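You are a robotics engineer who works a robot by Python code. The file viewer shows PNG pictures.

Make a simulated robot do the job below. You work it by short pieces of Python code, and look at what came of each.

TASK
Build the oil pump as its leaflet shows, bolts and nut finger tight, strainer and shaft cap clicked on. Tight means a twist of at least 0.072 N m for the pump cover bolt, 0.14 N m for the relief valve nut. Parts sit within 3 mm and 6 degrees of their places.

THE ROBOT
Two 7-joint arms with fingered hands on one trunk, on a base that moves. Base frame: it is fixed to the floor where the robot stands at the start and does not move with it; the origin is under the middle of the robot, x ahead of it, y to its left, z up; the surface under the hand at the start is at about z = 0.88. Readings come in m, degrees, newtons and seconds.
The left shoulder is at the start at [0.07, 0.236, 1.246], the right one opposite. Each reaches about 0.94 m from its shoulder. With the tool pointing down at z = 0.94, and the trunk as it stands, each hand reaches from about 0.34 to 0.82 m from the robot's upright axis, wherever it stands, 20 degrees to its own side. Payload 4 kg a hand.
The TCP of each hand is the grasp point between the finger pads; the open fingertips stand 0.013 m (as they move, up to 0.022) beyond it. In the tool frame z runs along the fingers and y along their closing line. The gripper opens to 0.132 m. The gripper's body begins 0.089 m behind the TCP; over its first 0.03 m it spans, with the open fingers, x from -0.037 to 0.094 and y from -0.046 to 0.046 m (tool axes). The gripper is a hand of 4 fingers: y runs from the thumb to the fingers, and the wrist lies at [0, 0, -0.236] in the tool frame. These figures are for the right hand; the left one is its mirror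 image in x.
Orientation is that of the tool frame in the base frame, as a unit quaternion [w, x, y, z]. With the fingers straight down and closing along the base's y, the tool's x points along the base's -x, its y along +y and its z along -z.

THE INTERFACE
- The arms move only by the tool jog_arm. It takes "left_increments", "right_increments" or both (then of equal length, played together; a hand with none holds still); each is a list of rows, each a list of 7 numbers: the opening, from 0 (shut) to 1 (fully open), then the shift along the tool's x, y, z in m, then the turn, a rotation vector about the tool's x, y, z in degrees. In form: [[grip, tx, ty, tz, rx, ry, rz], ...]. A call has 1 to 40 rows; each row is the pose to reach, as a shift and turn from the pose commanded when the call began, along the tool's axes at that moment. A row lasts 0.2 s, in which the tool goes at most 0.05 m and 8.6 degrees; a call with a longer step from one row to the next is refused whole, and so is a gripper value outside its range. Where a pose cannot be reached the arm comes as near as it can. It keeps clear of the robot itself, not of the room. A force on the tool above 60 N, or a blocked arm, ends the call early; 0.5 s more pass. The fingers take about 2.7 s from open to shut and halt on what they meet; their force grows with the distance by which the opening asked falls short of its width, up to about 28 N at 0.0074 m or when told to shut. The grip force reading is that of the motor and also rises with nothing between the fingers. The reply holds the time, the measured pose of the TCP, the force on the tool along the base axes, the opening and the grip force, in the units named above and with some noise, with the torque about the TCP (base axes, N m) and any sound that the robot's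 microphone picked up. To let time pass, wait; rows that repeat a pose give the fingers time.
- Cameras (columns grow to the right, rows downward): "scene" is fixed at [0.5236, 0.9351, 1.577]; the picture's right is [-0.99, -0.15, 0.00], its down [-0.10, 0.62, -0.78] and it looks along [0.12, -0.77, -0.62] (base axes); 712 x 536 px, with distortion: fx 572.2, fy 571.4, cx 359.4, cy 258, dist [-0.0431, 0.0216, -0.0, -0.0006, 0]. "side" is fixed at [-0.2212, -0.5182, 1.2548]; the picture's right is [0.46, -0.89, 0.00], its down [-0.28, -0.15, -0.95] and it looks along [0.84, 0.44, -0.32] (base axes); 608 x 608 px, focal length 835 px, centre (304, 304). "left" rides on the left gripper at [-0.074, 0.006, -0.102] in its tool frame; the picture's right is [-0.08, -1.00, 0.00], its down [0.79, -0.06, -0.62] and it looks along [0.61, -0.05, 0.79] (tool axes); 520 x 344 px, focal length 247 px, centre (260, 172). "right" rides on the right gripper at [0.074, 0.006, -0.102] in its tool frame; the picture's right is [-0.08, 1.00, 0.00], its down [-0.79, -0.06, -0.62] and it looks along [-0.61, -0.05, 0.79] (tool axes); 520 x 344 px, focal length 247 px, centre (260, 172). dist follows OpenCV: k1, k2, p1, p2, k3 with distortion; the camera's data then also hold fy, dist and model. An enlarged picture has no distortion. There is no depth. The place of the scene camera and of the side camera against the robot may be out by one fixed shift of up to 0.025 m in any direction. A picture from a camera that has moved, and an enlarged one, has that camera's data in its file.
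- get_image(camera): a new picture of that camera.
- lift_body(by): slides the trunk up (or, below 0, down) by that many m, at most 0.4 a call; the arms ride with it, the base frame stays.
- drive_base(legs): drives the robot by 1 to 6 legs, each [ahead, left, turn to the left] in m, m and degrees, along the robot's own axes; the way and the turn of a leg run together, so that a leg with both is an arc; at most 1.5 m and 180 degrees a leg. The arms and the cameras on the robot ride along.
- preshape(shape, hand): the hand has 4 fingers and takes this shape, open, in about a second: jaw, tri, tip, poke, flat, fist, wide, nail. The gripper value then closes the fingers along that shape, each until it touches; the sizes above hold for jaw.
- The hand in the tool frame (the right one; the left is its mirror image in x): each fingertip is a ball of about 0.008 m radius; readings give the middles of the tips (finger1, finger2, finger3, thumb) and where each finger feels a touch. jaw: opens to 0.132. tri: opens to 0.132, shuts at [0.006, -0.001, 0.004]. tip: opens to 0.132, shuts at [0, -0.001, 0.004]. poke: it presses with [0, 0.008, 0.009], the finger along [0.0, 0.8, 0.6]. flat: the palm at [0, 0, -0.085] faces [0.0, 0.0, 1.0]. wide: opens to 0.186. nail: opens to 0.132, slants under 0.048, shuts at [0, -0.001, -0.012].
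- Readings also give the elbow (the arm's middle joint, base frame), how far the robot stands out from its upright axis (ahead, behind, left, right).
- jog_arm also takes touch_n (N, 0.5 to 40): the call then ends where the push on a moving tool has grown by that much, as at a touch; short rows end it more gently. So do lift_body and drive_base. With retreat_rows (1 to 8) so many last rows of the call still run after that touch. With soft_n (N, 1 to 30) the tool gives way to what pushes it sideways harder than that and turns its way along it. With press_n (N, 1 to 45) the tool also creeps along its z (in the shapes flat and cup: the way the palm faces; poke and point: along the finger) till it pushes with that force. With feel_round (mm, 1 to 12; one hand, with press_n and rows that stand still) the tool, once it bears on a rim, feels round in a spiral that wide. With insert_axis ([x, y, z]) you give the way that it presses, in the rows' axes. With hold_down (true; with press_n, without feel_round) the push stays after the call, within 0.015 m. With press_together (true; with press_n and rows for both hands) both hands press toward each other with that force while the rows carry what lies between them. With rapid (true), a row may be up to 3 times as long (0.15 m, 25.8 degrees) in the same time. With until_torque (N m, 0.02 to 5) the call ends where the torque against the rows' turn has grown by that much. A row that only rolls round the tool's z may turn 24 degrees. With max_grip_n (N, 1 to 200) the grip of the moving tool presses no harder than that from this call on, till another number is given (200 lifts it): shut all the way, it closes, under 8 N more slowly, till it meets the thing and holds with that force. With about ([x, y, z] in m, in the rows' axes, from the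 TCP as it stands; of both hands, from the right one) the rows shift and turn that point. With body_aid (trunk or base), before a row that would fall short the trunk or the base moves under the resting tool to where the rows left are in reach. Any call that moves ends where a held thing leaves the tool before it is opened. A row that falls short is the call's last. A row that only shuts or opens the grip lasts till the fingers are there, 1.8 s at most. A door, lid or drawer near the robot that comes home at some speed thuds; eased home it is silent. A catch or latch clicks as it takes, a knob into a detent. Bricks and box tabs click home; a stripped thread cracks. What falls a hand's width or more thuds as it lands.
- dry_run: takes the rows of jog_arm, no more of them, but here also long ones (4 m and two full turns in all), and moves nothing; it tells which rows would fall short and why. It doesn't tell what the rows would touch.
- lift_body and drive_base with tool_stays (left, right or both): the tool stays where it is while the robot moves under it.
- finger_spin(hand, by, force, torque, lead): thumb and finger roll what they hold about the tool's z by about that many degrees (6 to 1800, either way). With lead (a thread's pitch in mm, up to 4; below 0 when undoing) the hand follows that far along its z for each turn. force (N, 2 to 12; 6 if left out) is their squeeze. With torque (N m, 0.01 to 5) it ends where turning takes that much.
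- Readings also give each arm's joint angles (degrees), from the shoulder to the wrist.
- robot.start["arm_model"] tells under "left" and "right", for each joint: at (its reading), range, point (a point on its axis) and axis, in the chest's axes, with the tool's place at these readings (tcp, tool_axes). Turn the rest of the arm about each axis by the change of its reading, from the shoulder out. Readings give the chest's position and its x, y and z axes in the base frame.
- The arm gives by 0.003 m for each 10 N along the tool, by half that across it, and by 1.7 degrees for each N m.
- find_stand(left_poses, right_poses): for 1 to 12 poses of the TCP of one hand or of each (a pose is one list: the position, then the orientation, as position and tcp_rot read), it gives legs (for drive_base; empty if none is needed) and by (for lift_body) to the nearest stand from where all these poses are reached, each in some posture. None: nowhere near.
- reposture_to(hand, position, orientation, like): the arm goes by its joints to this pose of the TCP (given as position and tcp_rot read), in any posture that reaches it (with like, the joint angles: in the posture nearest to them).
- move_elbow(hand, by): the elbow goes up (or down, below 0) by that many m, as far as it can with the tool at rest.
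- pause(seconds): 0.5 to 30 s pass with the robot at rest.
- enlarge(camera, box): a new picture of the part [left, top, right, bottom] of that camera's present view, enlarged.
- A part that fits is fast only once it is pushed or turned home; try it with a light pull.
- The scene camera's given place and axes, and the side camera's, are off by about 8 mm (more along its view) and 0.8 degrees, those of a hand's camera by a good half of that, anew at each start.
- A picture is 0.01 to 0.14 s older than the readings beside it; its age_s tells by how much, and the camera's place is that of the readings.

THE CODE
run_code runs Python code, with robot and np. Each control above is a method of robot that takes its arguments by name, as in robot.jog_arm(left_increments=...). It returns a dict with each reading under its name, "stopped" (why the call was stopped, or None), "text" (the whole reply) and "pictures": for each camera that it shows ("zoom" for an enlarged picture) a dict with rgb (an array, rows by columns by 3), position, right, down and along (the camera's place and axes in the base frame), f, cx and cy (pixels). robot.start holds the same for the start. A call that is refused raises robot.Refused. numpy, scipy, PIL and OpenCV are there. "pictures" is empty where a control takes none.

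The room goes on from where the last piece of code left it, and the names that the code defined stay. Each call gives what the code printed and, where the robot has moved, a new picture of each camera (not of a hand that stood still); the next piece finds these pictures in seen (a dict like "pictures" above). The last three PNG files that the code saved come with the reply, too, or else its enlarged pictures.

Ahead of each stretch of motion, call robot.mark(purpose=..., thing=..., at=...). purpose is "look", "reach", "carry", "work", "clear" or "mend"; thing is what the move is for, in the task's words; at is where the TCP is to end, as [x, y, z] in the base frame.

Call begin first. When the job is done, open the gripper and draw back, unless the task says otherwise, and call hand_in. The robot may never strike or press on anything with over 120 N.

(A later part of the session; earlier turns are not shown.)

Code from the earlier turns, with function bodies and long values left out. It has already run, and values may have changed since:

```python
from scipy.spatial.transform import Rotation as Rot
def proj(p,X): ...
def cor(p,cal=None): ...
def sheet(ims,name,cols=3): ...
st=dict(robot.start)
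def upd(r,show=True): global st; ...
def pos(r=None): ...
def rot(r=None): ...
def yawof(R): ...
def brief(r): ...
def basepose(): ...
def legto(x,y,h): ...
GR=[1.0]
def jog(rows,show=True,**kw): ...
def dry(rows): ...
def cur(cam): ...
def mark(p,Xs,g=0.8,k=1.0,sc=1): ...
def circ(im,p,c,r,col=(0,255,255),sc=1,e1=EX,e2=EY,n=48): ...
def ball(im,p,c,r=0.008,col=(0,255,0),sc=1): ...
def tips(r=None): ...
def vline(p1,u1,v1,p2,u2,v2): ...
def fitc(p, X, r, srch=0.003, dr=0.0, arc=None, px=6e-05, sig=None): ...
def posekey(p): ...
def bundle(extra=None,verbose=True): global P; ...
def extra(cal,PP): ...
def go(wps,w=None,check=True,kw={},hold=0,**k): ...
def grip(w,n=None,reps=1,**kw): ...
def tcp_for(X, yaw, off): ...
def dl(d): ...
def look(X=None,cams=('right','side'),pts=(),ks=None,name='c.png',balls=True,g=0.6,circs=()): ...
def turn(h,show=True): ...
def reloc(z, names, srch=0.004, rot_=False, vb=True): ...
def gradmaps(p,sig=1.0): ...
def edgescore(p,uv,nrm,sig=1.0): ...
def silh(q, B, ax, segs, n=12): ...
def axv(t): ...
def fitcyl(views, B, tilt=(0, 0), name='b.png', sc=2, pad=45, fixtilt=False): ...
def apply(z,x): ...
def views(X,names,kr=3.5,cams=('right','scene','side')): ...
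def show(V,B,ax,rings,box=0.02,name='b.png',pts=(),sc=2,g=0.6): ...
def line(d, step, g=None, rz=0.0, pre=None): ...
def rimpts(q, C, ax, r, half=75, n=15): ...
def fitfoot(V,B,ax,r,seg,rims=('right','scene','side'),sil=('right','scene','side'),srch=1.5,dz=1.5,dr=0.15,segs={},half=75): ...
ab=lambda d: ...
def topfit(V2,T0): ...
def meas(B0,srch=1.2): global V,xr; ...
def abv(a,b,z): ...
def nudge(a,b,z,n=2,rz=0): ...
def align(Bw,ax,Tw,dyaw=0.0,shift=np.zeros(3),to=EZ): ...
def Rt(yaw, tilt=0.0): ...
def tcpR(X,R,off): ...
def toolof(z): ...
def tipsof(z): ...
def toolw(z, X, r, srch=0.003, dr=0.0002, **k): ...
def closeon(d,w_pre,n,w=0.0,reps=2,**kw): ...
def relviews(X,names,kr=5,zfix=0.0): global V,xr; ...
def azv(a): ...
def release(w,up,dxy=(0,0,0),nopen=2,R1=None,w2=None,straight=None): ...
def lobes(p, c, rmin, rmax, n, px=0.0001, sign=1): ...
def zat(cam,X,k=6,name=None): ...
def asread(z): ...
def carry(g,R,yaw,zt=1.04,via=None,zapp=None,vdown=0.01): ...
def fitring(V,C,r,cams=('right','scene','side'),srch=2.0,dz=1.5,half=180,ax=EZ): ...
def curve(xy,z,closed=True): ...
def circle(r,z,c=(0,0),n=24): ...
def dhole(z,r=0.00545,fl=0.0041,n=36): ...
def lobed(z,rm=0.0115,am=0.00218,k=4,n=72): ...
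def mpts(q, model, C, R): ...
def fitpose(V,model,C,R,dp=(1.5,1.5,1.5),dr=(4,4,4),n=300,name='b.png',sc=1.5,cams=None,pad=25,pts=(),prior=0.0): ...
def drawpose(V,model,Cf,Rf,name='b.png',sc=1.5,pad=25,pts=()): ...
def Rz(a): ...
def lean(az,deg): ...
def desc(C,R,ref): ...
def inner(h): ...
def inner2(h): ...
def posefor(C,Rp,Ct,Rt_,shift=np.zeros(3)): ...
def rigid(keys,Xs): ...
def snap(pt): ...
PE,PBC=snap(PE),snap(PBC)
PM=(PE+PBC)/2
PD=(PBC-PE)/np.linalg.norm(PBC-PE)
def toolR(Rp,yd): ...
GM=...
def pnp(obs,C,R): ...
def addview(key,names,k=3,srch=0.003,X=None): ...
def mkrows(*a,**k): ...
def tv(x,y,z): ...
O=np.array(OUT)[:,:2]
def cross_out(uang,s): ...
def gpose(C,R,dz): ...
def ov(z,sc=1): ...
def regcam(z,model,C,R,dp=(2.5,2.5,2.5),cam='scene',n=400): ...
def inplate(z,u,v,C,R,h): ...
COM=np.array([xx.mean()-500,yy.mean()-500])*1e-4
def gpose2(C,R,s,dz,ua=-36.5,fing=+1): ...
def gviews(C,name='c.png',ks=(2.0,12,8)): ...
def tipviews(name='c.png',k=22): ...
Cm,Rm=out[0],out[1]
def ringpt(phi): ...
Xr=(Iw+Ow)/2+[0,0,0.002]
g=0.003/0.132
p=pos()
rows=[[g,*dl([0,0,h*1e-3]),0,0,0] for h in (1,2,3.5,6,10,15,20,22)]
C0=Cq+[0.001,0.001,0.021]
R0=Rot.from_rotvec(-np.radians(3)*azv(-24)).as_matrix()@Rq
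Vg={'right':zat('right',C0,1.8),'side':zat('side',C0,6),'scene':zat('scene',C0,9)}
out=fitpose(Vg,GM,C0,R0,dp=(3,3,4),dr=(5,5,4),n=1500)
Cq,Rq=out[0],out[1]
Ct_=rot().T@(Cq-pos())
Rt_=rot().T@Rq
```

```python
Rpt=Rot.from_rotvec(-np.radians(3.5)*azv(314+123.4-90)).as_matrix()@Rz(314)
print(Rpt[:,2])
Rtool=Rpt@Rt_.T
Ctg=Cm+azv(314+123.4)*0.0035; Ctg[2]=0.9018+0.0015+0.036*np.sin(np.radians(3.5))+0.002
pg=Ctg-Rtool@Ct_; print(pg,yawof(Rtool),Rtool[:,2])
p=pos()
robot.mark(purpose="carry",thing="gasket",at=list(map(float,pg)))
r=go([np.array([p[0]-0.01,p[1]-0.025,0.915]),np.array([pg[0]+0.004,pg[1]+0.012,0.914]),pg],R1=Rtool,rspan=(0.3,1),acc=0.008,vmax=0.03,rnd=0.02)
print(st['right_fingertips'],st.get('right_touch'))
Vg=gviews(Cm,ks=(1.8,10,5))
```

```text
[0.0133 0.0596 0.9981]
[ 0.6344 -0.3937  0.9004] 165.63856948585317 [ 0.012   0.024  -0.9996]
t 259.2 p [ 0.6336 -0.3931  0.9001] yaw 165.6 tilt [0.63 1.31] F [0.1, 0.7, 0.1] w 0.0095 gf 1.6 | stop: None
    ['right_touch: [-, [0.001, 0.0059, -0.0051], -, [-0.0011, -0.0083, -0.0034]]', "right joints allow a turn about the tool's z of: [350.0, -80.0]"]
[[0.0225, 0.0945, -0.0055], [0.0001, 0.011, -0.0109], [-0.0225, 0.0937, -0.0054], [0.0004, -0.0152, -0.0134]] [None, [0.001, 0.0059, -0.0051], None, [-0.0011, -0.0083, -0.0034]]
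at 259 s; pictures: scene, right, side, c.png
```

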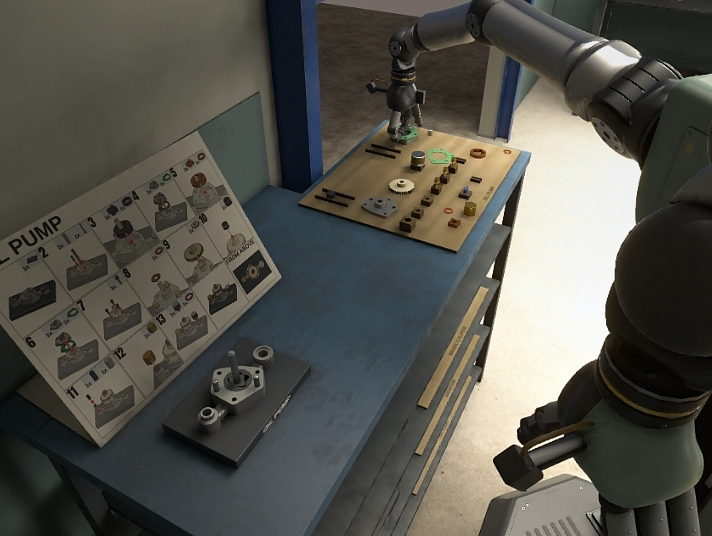

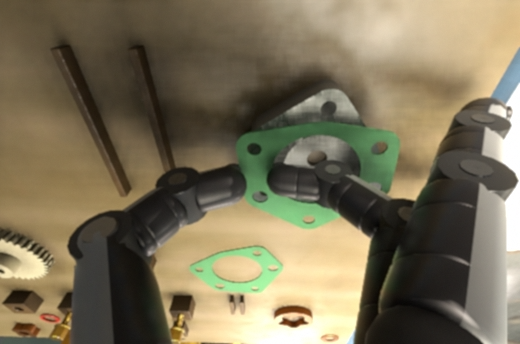

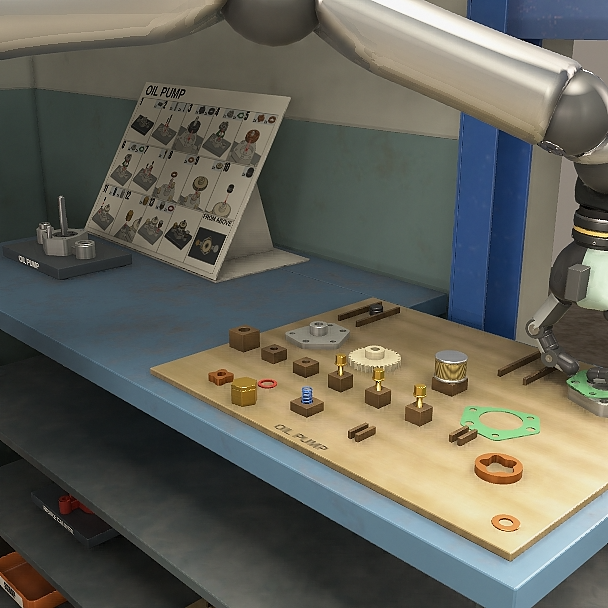

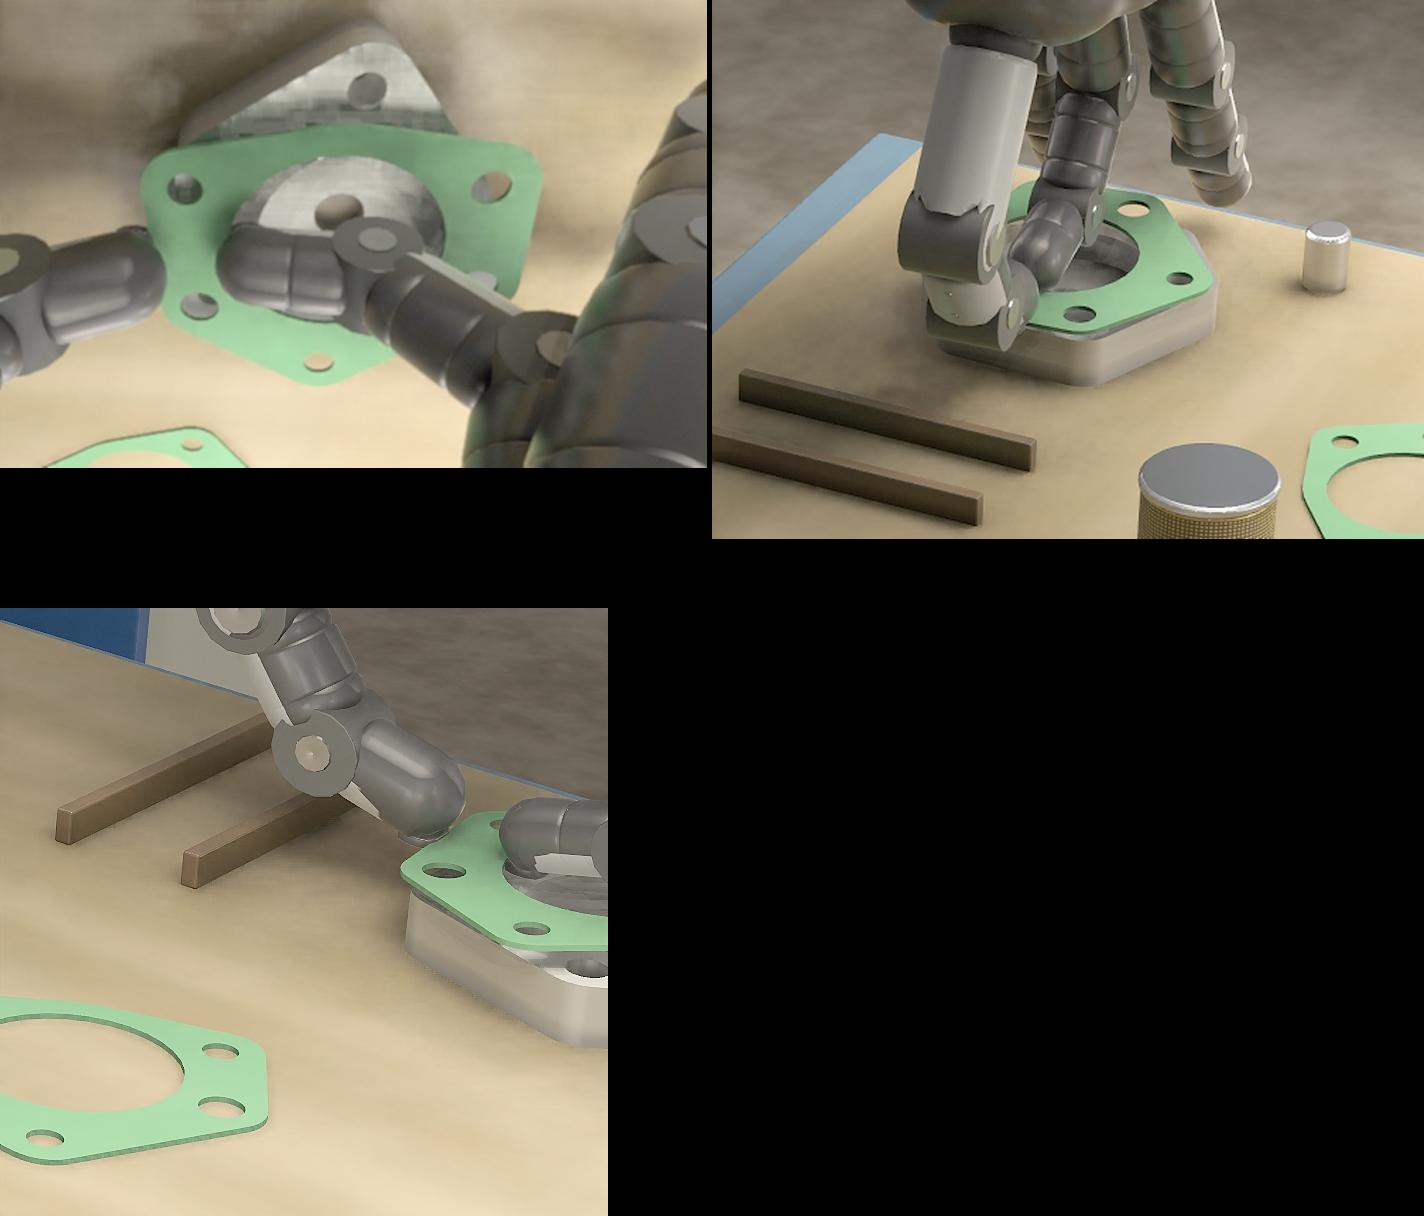

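```python
C0=pos()+rot()@Ct_; R0=rot()@Rt_
Vg={'right':zat('right',C0,1.8),'side':zat('side',C0,6),'scene':zat('scene',C0,10)}
out=fitpose(Vg,GM,C0,R0,dp=(3,3,3),dr=(3,3,3),n=800,cams=('side','scene'))
Cq,Rq=out[0],out[1]; desc(Cq,Rq,Cm)
def ballclr(C,R,Ch,Rh):
    out=[]
    for P_,sg,r_ in ((PE,-1,0.0088),(PBC,1,0.0076)):
        b=C+R@(P_+sg*PD*r_); q=(Rh.T@(b-Ch))[:2]
        out.append(np.min(np.linalg.norm(O-q,axis=1))-r_)
    return np.round(np.array(out)*1e3,1)
print(ballclr(Cq,Rq,Cm,Rm),'EA edge bottom above housing',((Cq+Rq@PE)[2]-0.0015-0.9018)*1e3)
```

```text
at [-0.59  4.11  6.01] lean 3.2 toward 77 turn 314.2
[4.4 3.3] EA edge bottom above housing 2.4368555269245196
at 259 s; pictures: b.png
```

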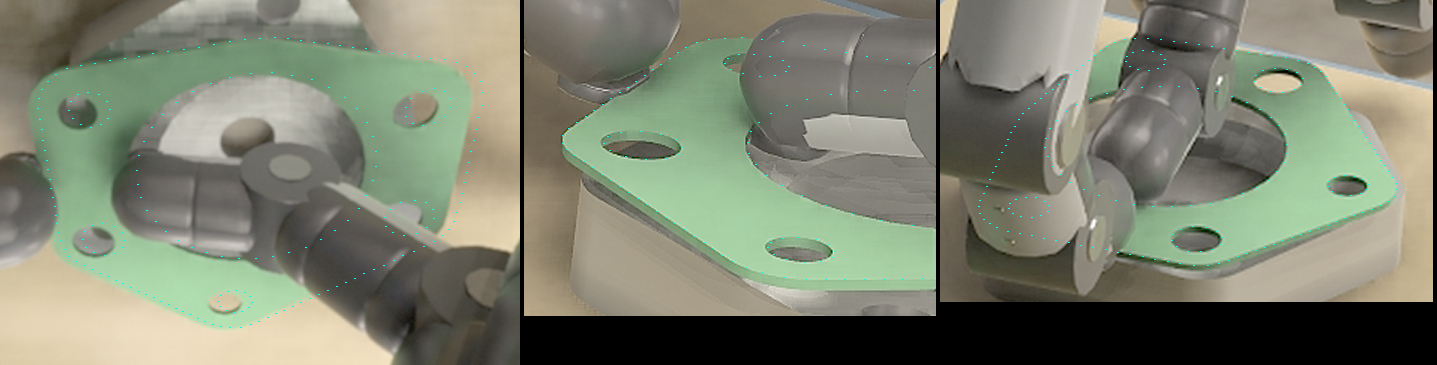

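```python
p=pos()
robot.mark(purpose="clear",thing="gasket",at=list(map(float,p+[0,0,0.02])))
g1=0.018/0.132
r=jog([[g,*dl([0,0,-0.0012]),0,0,0],[g1,*dl([0,0,-0.0012]),0,0,0],[g1,*dl([0,0,-0.0012]),0,0,0]])
Cg=np.r_[Cq[:2],0.9033]; Rg_=Rz(314.2)
mid=Cg+Rg_@PM
pg=np.r_[mid[:2],0.926]
robot.mark(purpose="reach",thing="gasket",at=list(map(float,pg)))
yw=314.2+303.4-90-360
p=pos()
r=go([p+[0,0,0.022],pg+[0,0,0.002],pg],w=0.084,R1=Rt(yw,0),gspan=(0.3,1.0),acc=0.005,vmax=0.008,rnd=0.012,hold=2)
print(st['right_fingertips'],yw)
Vg=gviews(Cg,ks=(1.5,9,5))
```

```text
t 260.7 p [ 0.6341 -0.3936  0.8997] yaw 165.5 tilt [0.63 1.31] F [-0.1, 0.2, 0.3] w 0.0176 gf 0.1 | stop: None
    ['left_mean force: [-0.08, 0.11, -0.18]', 'right_mean force: [0.34, 0.25, 0.06]', "right joints allow a turn about the tool's z of: [350.0, -80.0]"]
t 263.7 p [ 0.6261 -0.4206  0.9244] yaw 167.5 tilt [-0.06  0.47] F [1.2, -0.4, 0.1] w 0.0842 gf 0.1 | stop: None
    ['left_mean force: [0.07, 0.05, 0.05]', 'right_mean force: [0.15, -0.22, -0.13]', "right joints allow a turn about the tool's z of: [340.0, -70.0]"]
[[0.0227, 0.1018, -0.0125], [-0.0005, 0.0507, 0.0051], [-0.0235, 0.1003, -0.009], [-0.0002, -0.0517, 0.0044]] 167.5999999999999
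at 264 s; pictures: scene, right, side, c.png
```

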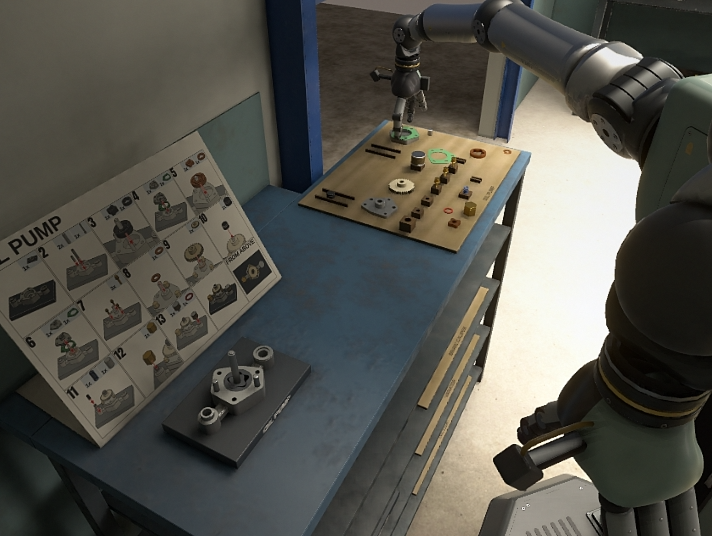

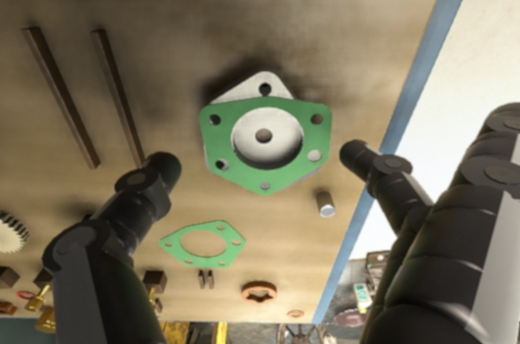

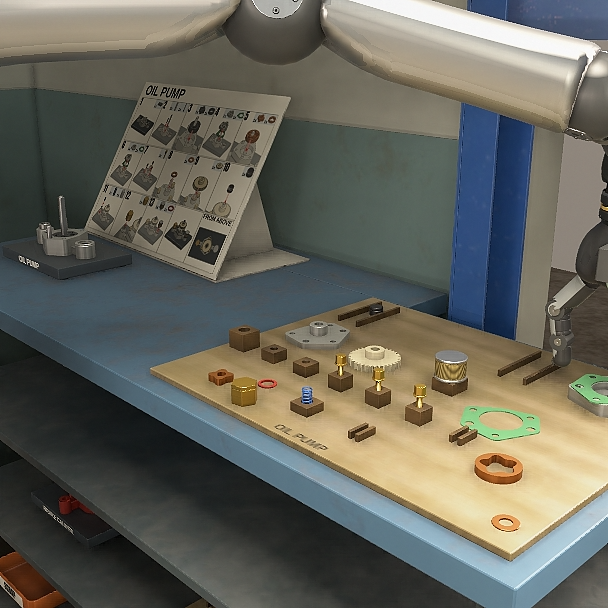

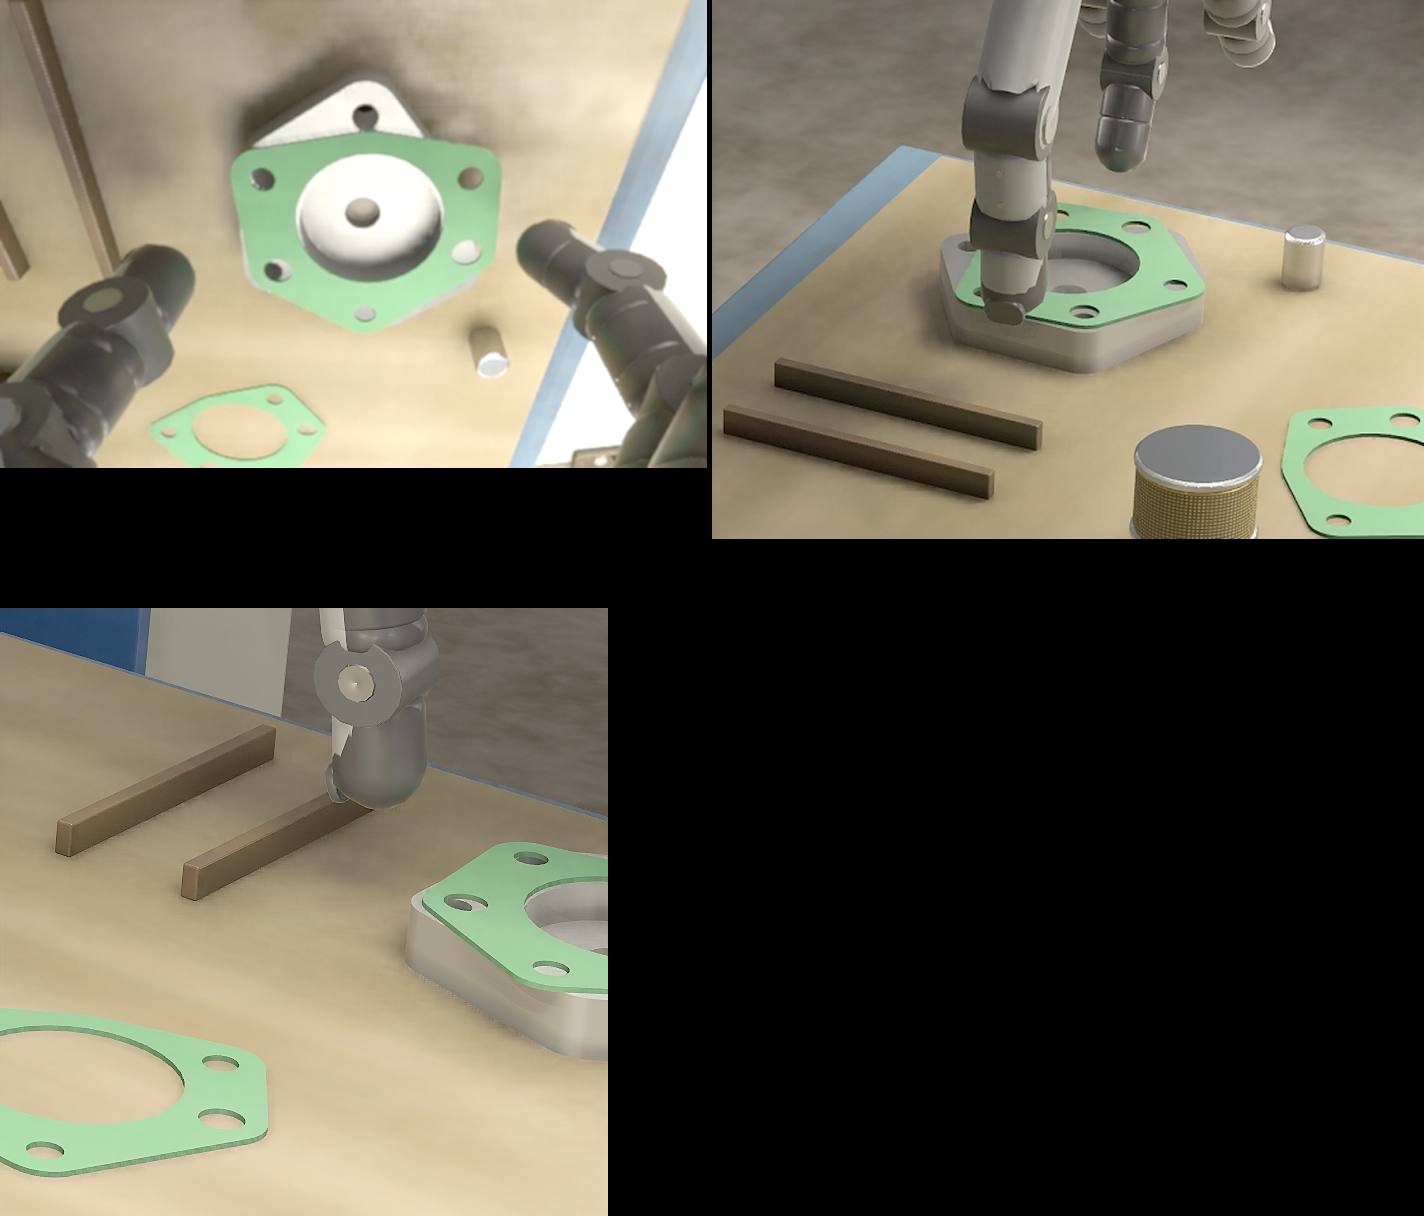

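```python
Vg={'right':zat('right',Cg,2.2),'side':zat('side',Cg,6),'scene':zat('scene',Cg,10)}
out=fitpose(Vg,GM,Cg-azv(77)*0.003,Rg_,dp=(4,4,0.3),dr=(0.2,0.2,5),n=1200,cams=('side','scene'))
Cq,Rq=out[0],out[1]; desc(Cq,Rq,Cm)
Cr,Rr=regcam(Vg['right'],GM,Cq,Rq,cam='right',dp=(3,3,0.3)); print((Cr-Cq)*1e3)
print(ballclr(Cq,Rq,Cm,Rm))
pts=[Cm+Rm@np.r_[o,0] for o in O]
sheet([np.array(mark(Vg['side'],pts,0.7,1.0,1.2)),np.array(mark(Vg['scene'],pts,0.7,1.0,1.2))],'c.png',2)
```

```text
at [-0.27 -0.86  1.2 ] lean 0.2 toward -42 turn 313.0
[1.4131 1.0027 0.2562]
[-0.4  7.9]
at 264 s; pictures: b.png, x.png, c.png
```

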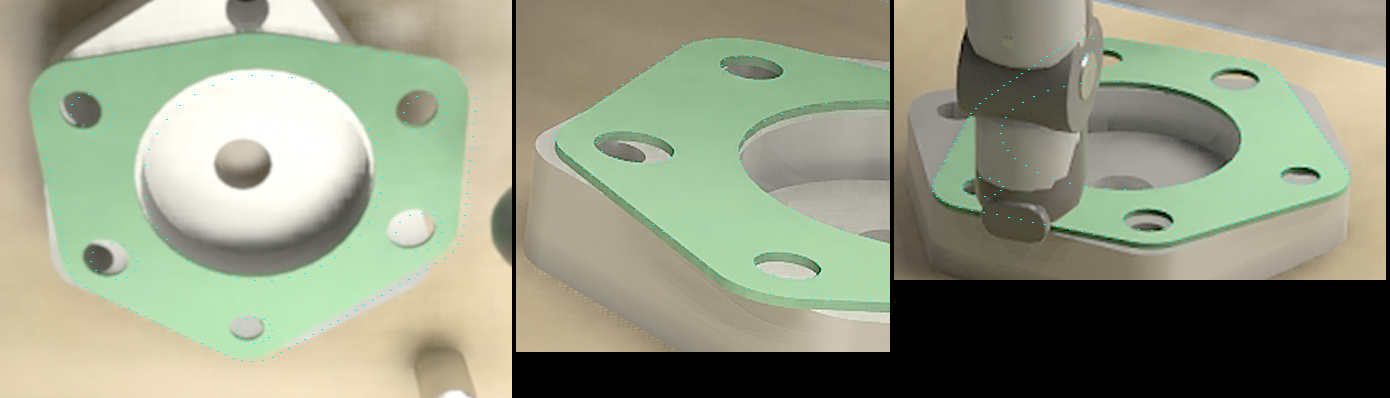

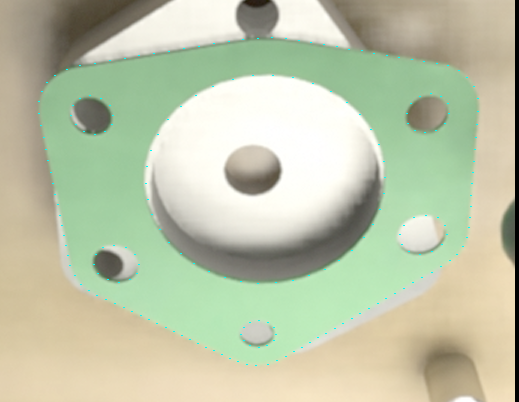

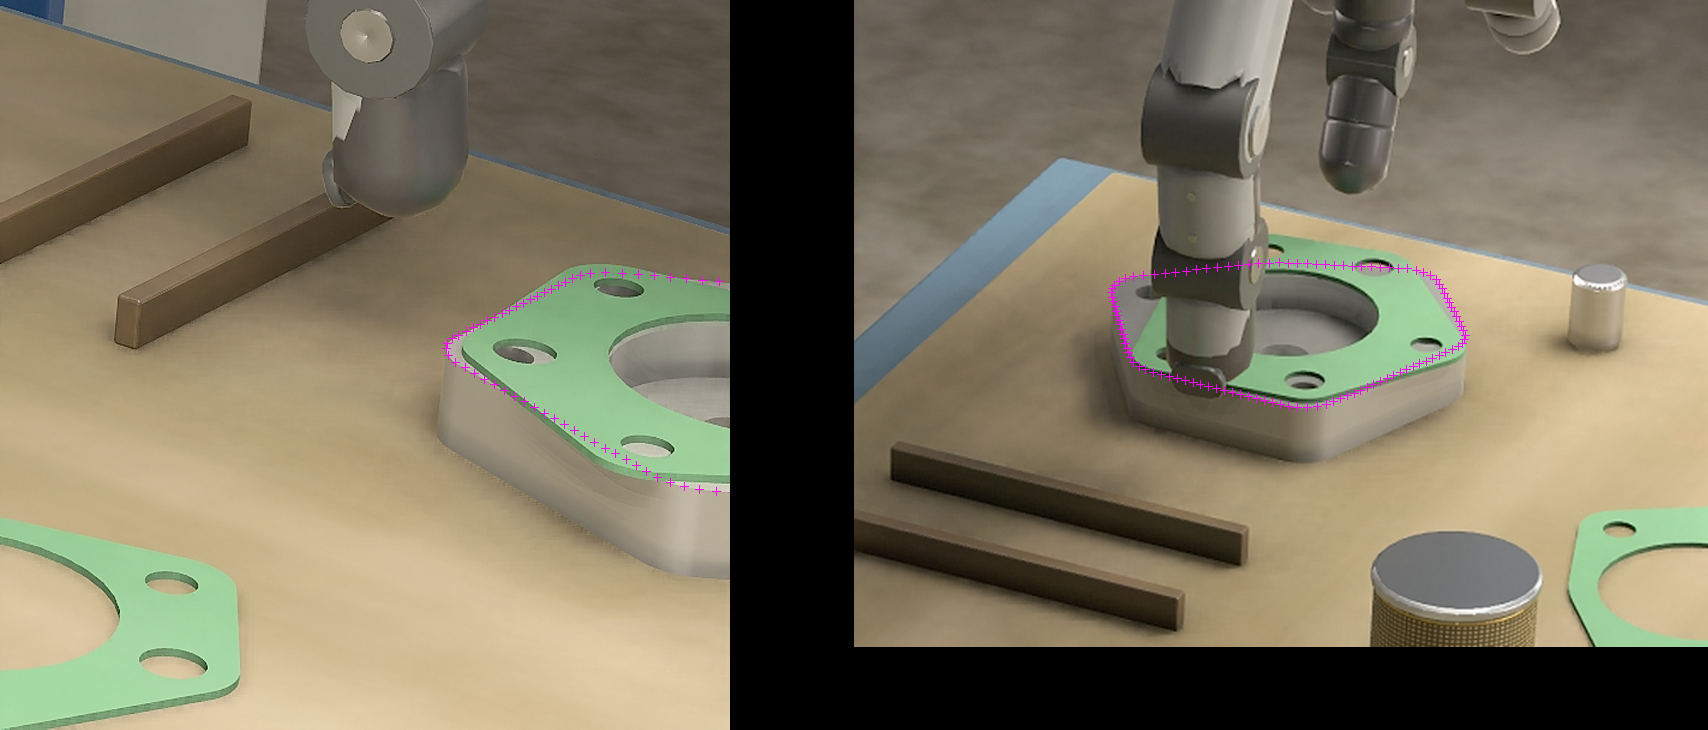

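```python
NQ=np.array([-PD[1],PD[0],0]); 
GPW=PD*(PM@PD)+NQ*(np.r_[COM,0]@NQ); print(GPW,NQ)
Cu=Cq+np.r_[(Cr-Cq)[:2]*0.8,0]
pg=Cu+Rq@(GPW-PD*0.0033); pg[2]=0.9045
yw=313.0+303.4-90-360
robot.mark(purpose="reach",thing="gasket",at=list(map(float,pg)))
p=pos()
r=go([np.r_[pg[:2],0.917],pg],w=0.087,R1=Rt(yw,0),gspan=(0,0.3),rspan=(0,0.5),acc=0.004,vmax=0.007,rnd=0.005,kw=dict(touch_n=2.5))
print(st['right_fingertips'],st.get('right_touch'))
Vg=gviews(Cq,ks=(1.5,9,7))
```

```text
[-0.0029 -0.0027  0.    ] [0.8346 0.5509 0.    ]
t 265.2 p [ 0.6195 -0.419   0.9061] yaw 166.4 tilt [-0.18 -0.56] F [-1.0, 0.2, 0.5] w 0.0859 gf 0.2 | stop: None
    ["right joints allow a turn about the tool's z of: [340.0, -70.0]"]
[[0.0227, 0.1018, -0.0125], [-0.0003, 0.0517, 0.0053], [-0.0228, 0.1003, -0.0107], [-0.0001, -0.0532, 0.0043]] None
at 265 s; pictures: scene, right, side, c.png
```

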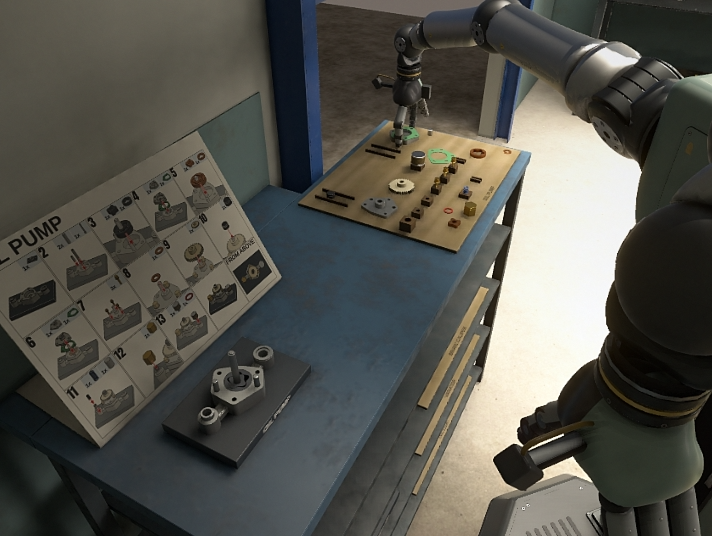

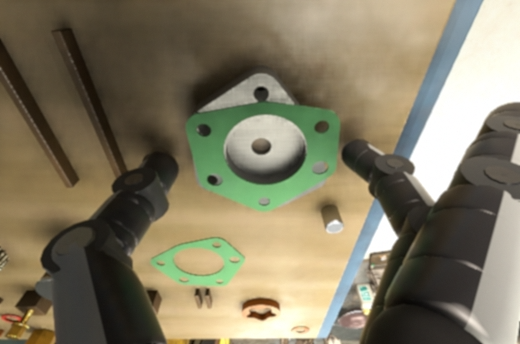

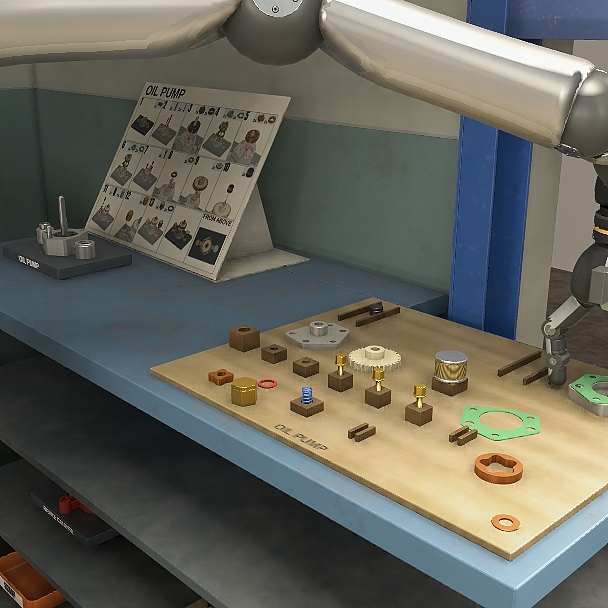

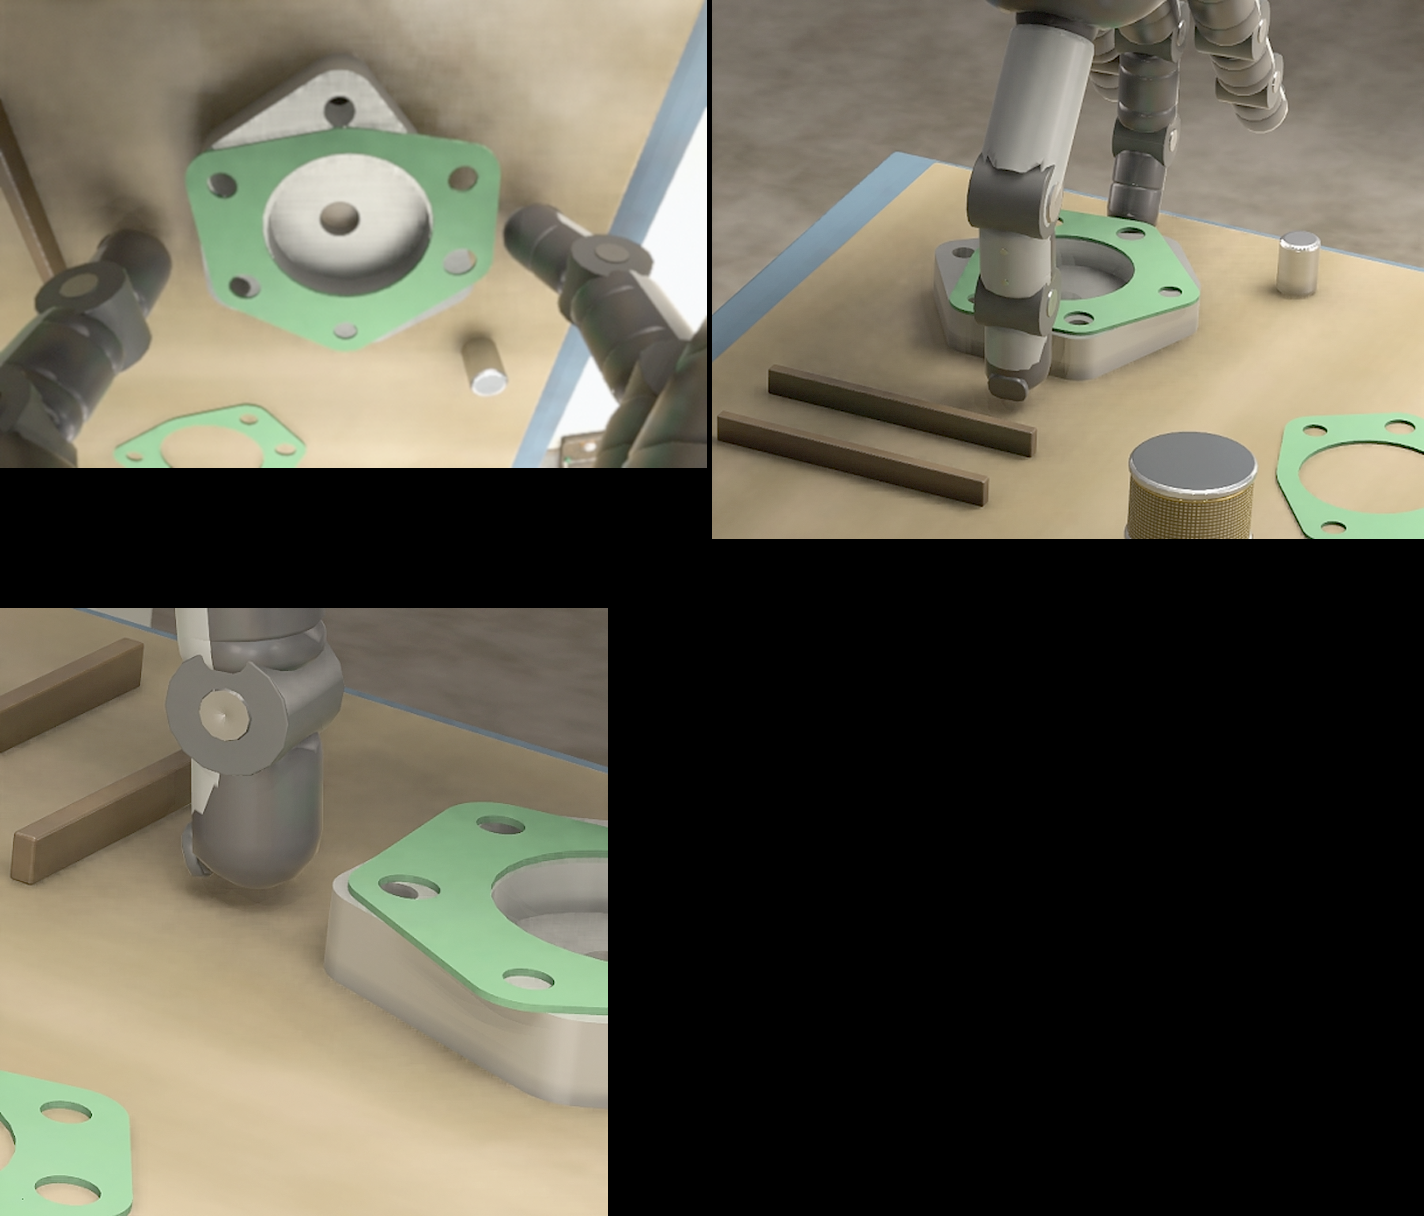

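```python
t=tips(); z=Vg['side']; pz=cor(z)
print(proj(pz,t[3]),proj(pz,t[3]+[0,0,-0.001]),t[3])
z=Vg['scene']; print(proj(cor(z),t[3]),proj(cor(z),t[1]))
Cr,Rr=regcam(Vg['right'],GM,Cq,Rq,cam='right',dp=(3,3,2)); print((Cr-Cq)*1e3, rot().T@(Cr+Rr@GPW-pos())*1e3)
```

```text
[240.3007 219.2574] [239.6336 225.373 ] [ 0.6319 -0.3673  0.9013]
[306.8621 363.5891] [423.647  211.1755]
[0.3258 2.4942 1.6899] [0.8965 2.329  1.4553]
at 265 s; pictures: x.png
```

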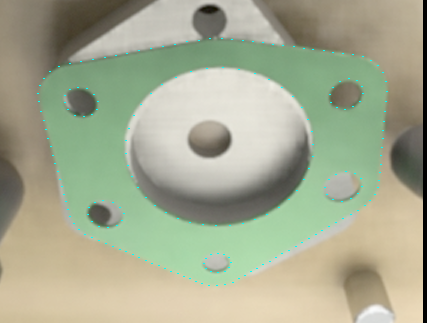

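```python
g=GR[0]; gc=0.066/0.132
d=[0.0005,-0.0012,0.003]
r=jog([[g,*(np.array(d)*0.6),0,0,0],[0.082/0.132,*d,0,0,0],[0.078/0.132,*d,0,0,0],[0.075/0.132,*d,0,0,0],[gc,*d,0,0,0],[gc,*d,0,0,0]],max_grip_n=1.5)
print(st['right_fingertips'],st.get('right_touch'))
Vg=gviews(Cq,ks=(1.5,9,7))
```

```text
t 268.0 p [ 0.6231 -0.4183  0.9024] yaw 166.6 tilt [-0.18 -0.56] F [0.3, 0.6, 0.0] w 0.0681 gf 1.3 | stop: None
    ['left_mean force: [0.08, -0.02, 0.3]', 'right_mean force: [-0.14, -0.1, -0.05]', 'right_touch: [-, [-0.002, 0.0334, 0.001], -, [-0.0011, -0.0348, 0.0033]]', "right joints allow a turn about the tool's z of: [340.0, -70.0]"]
[[0.0233, 0.0972, -0.0069], [-0.0007, 0.0389, 0.0006], [-0.0228, 0.0967, -0.0064], [0.0003, -0.0435, 0.0028]] [None, [-0.002, 0.0334, 0.001], None, [-0.0011, -0.0348, 0.0033]]
at 268 s; pictures: scene, right, side, c.png
```

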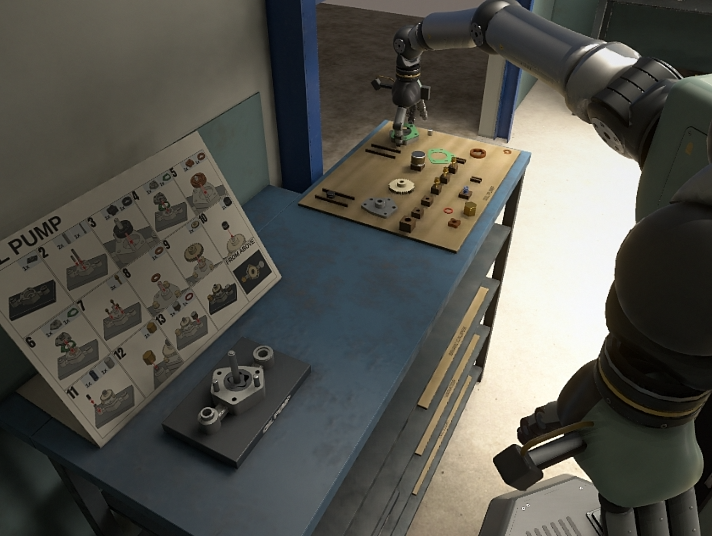

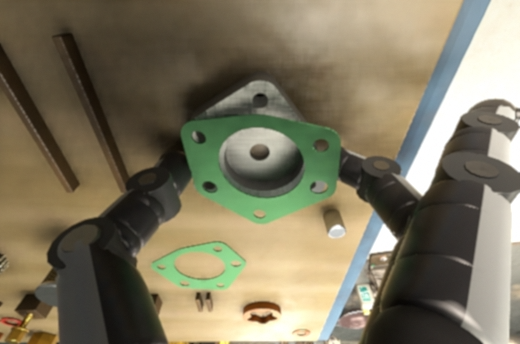

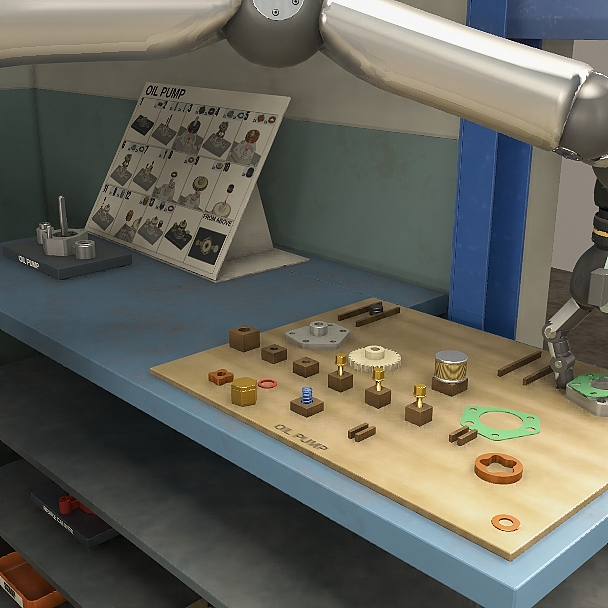

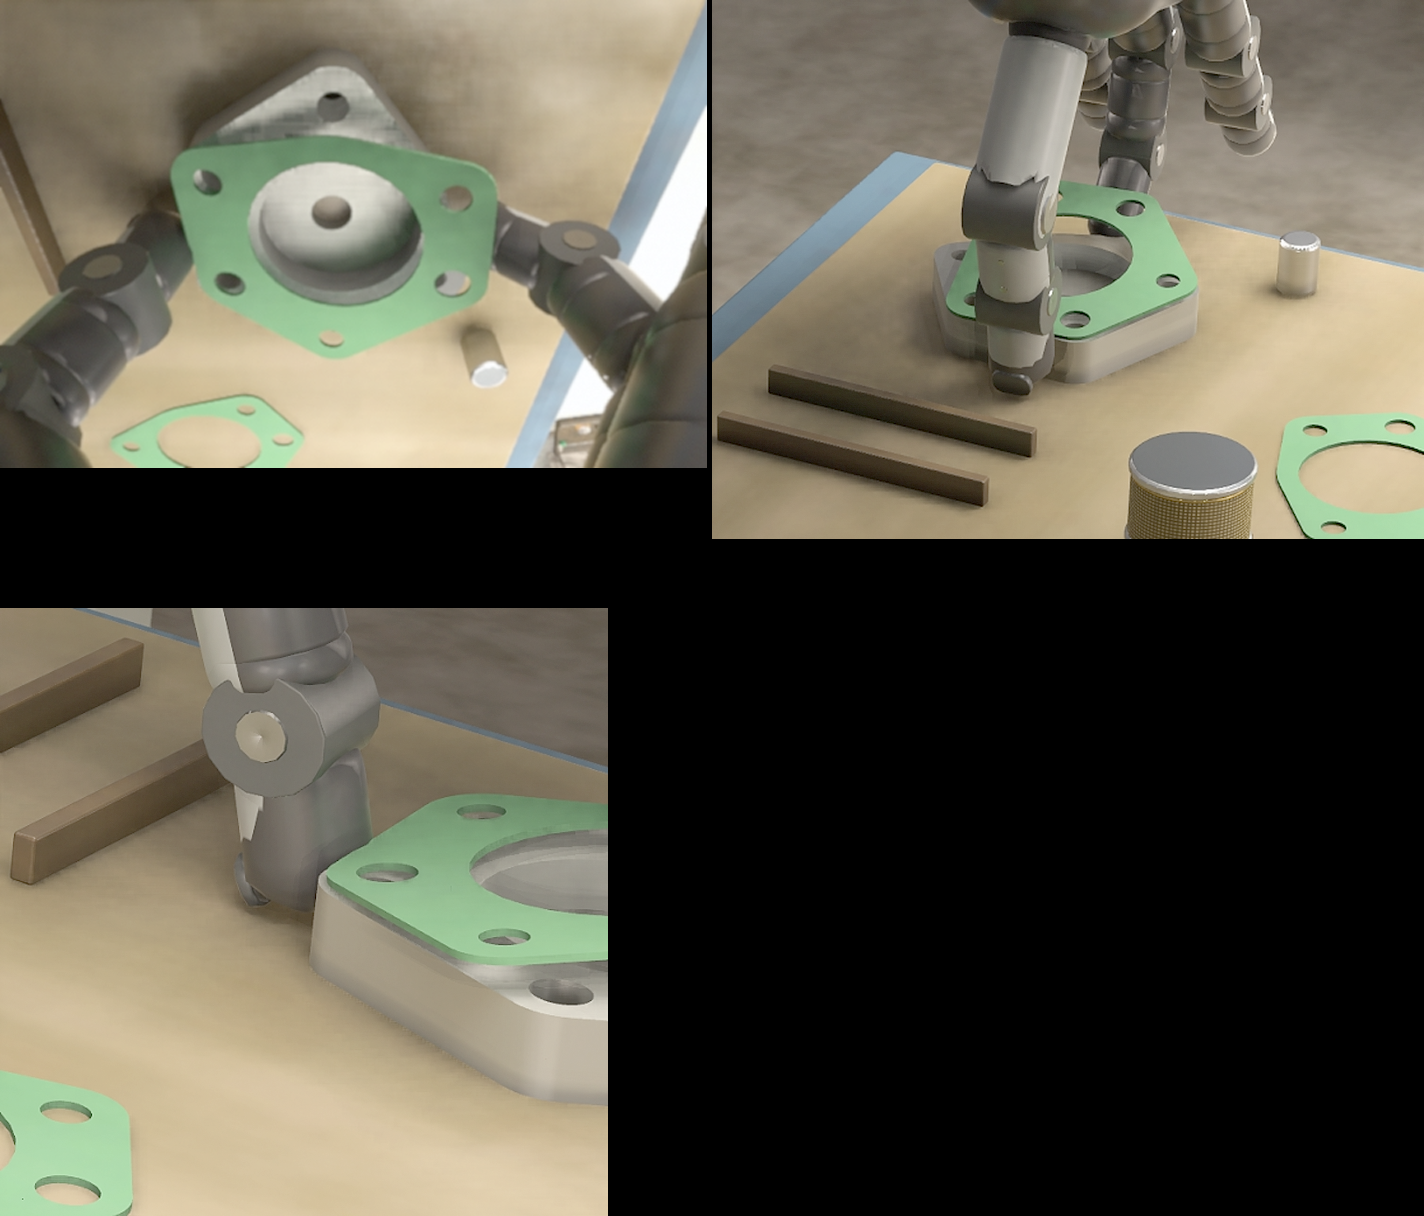

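```python
p=pos()
robot.mark(purpose="mend",thing="gasket",at=list(map(float,p+[0,0,0.018])))
rows=[[w_/0.132,0,0,0,0,0,0] for w_ in (0.072,0.076,0.081,0.086)]+[[w_/0.132,0,0,-h,0,0,0] for w_,h in ((0.09,0.006),(0.098,0.014),(0.108,0.018))]
r=jog(rows)
r=robot.preshape(shape='tip',hand='right'); upd(r); GR[0]=min(1,st['right_grip_width']/0.132)
print(st['right_fingertips'])
Vg={'right':zat('right',Cq,2.0),'side':zat('side',Cq,6),'scene':zat('scene',Cq,10)}
out=fitpose(Vg,GM,Cq,Rq,dp=(6,6,0.3),dr=(0.2,0.2,6),n=1500,cams=('side','scene'))
Cq,Rq=out[0],out[1]; desc(Cq,Rq,Cm)
```

```text
t 270.9 p [ 0.6231 -0.418   0.9204] yaw 166.6 tilt [-0.18 -0.56] F [0.5, -0.9, 0.3] w 0.1038 gf 0.1 | stop: None
    ["right joints allow a turn about the tool's z of: [340.0, -80.0]"]
t 271.8 p [ 0.6228 -0.418   0.9206] yaw 166.6 tilt [-0.18 -0.56] F [-0.7, -0.8, 0.6] w 0.1316 gf 0.0 | stop: None
[[0.0232, 0.0973, -0.0068], [0.0, 0.0734, 0.0063], [-0.0235, 0.1009, -0.0097], [0.0006, -0.0757, 0.0043]]
at [-0.9   4.35  1.22] lean 0.1 toward -43 turn 312.6
at 272 s; pictures: scene, right, side, b.png
```

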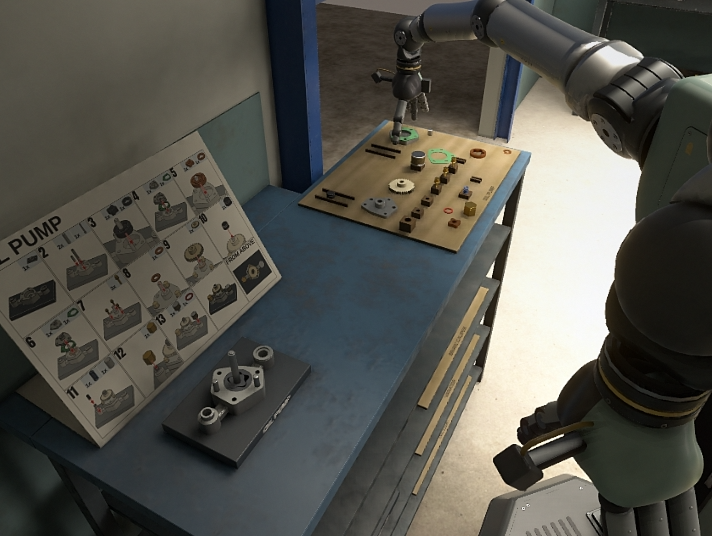

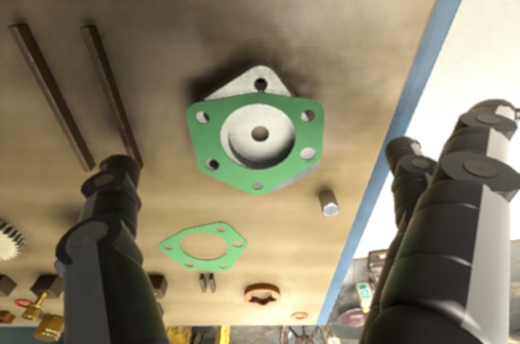

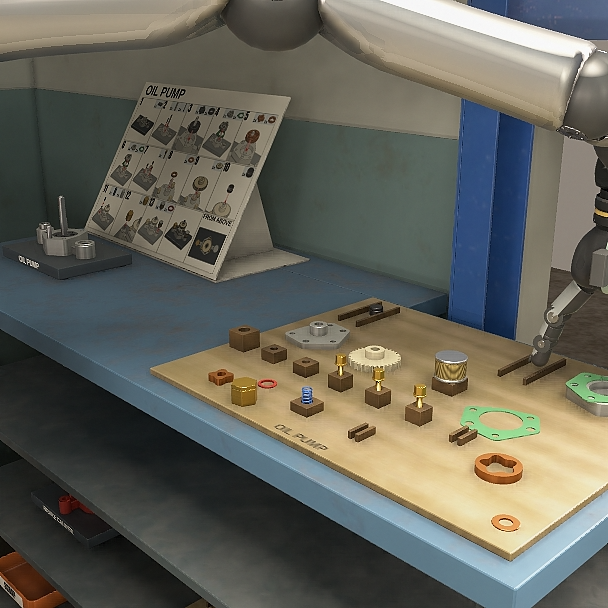

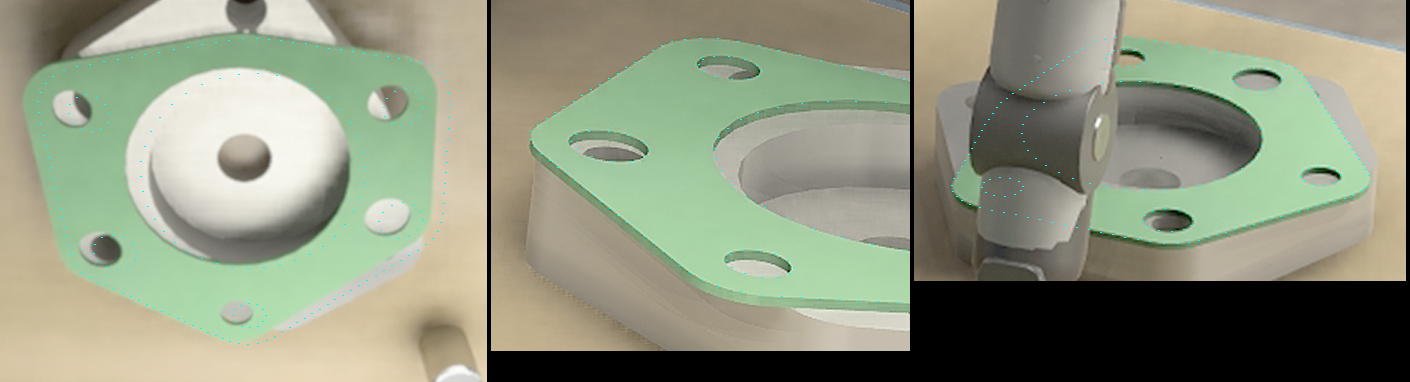

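```python
Cr,Rr=regcam(Vg['right'],GM,Cq,Rq,cam='right',dp=(4,4,0.3)); print((Cr-Cq)*1e3)
Cu=Cq+np.r_[(Cr-Cq)[:2]*0.85,0]
pg=Cu+Rq@(GPW+PD*0.0002); pg[2]=0.9035
yw=312.6+303.4-90-360
print(pg,pos())
robot.mark(purpose="reach",thing="gasket",at=list(map(float,pg)))
d=np.array(dl(pg-pos()))
rows=[[0.115/0.132,d[0]*0.5,d[1]*0.5,0.001,0,0,0],[0.1/0.132,d[0],d[1],0.002,0,0,0],[0.088/0.132,d[0],d[1],0.004,0,0,0],[0.086/0.132,d[0],d[1],0.008,0,0,0],[0.086/0.132,d[0],d[1],0.013,0,0,0],[0.086/0.132,*d,0,0,0]]
r=jog(rows)
print(st['right_fingertips'],st.get('right_touch'))
Vg=gviews(Cq,ks=(1.5,9,7))
```

```text
[1.7522 2.1407 0.0305]
[ 0.622  -0.4172  0.9035] [ 0.6228 -0.418   0.9206]
t 273.5 p [ 0.6211 -0.4187  0.9027] yaw 166.6 tilt [-0.29 -0.54] F [-0.2, -1.4, 0.5] w 0.0873 gf 0.1 | stop: None
    ["right joints allow a turn about the tool's z of: [340.0, -70.0]"]
[[0.0237, 0.101, -0.0112], [-0.0003, 0.0512, 0.0046], [-0.0231, 0.0999, -0.009], [0.0, -0.055, 0.0046]] None
at 273 s; pictures: scene, right, side, x.png, c.png
```

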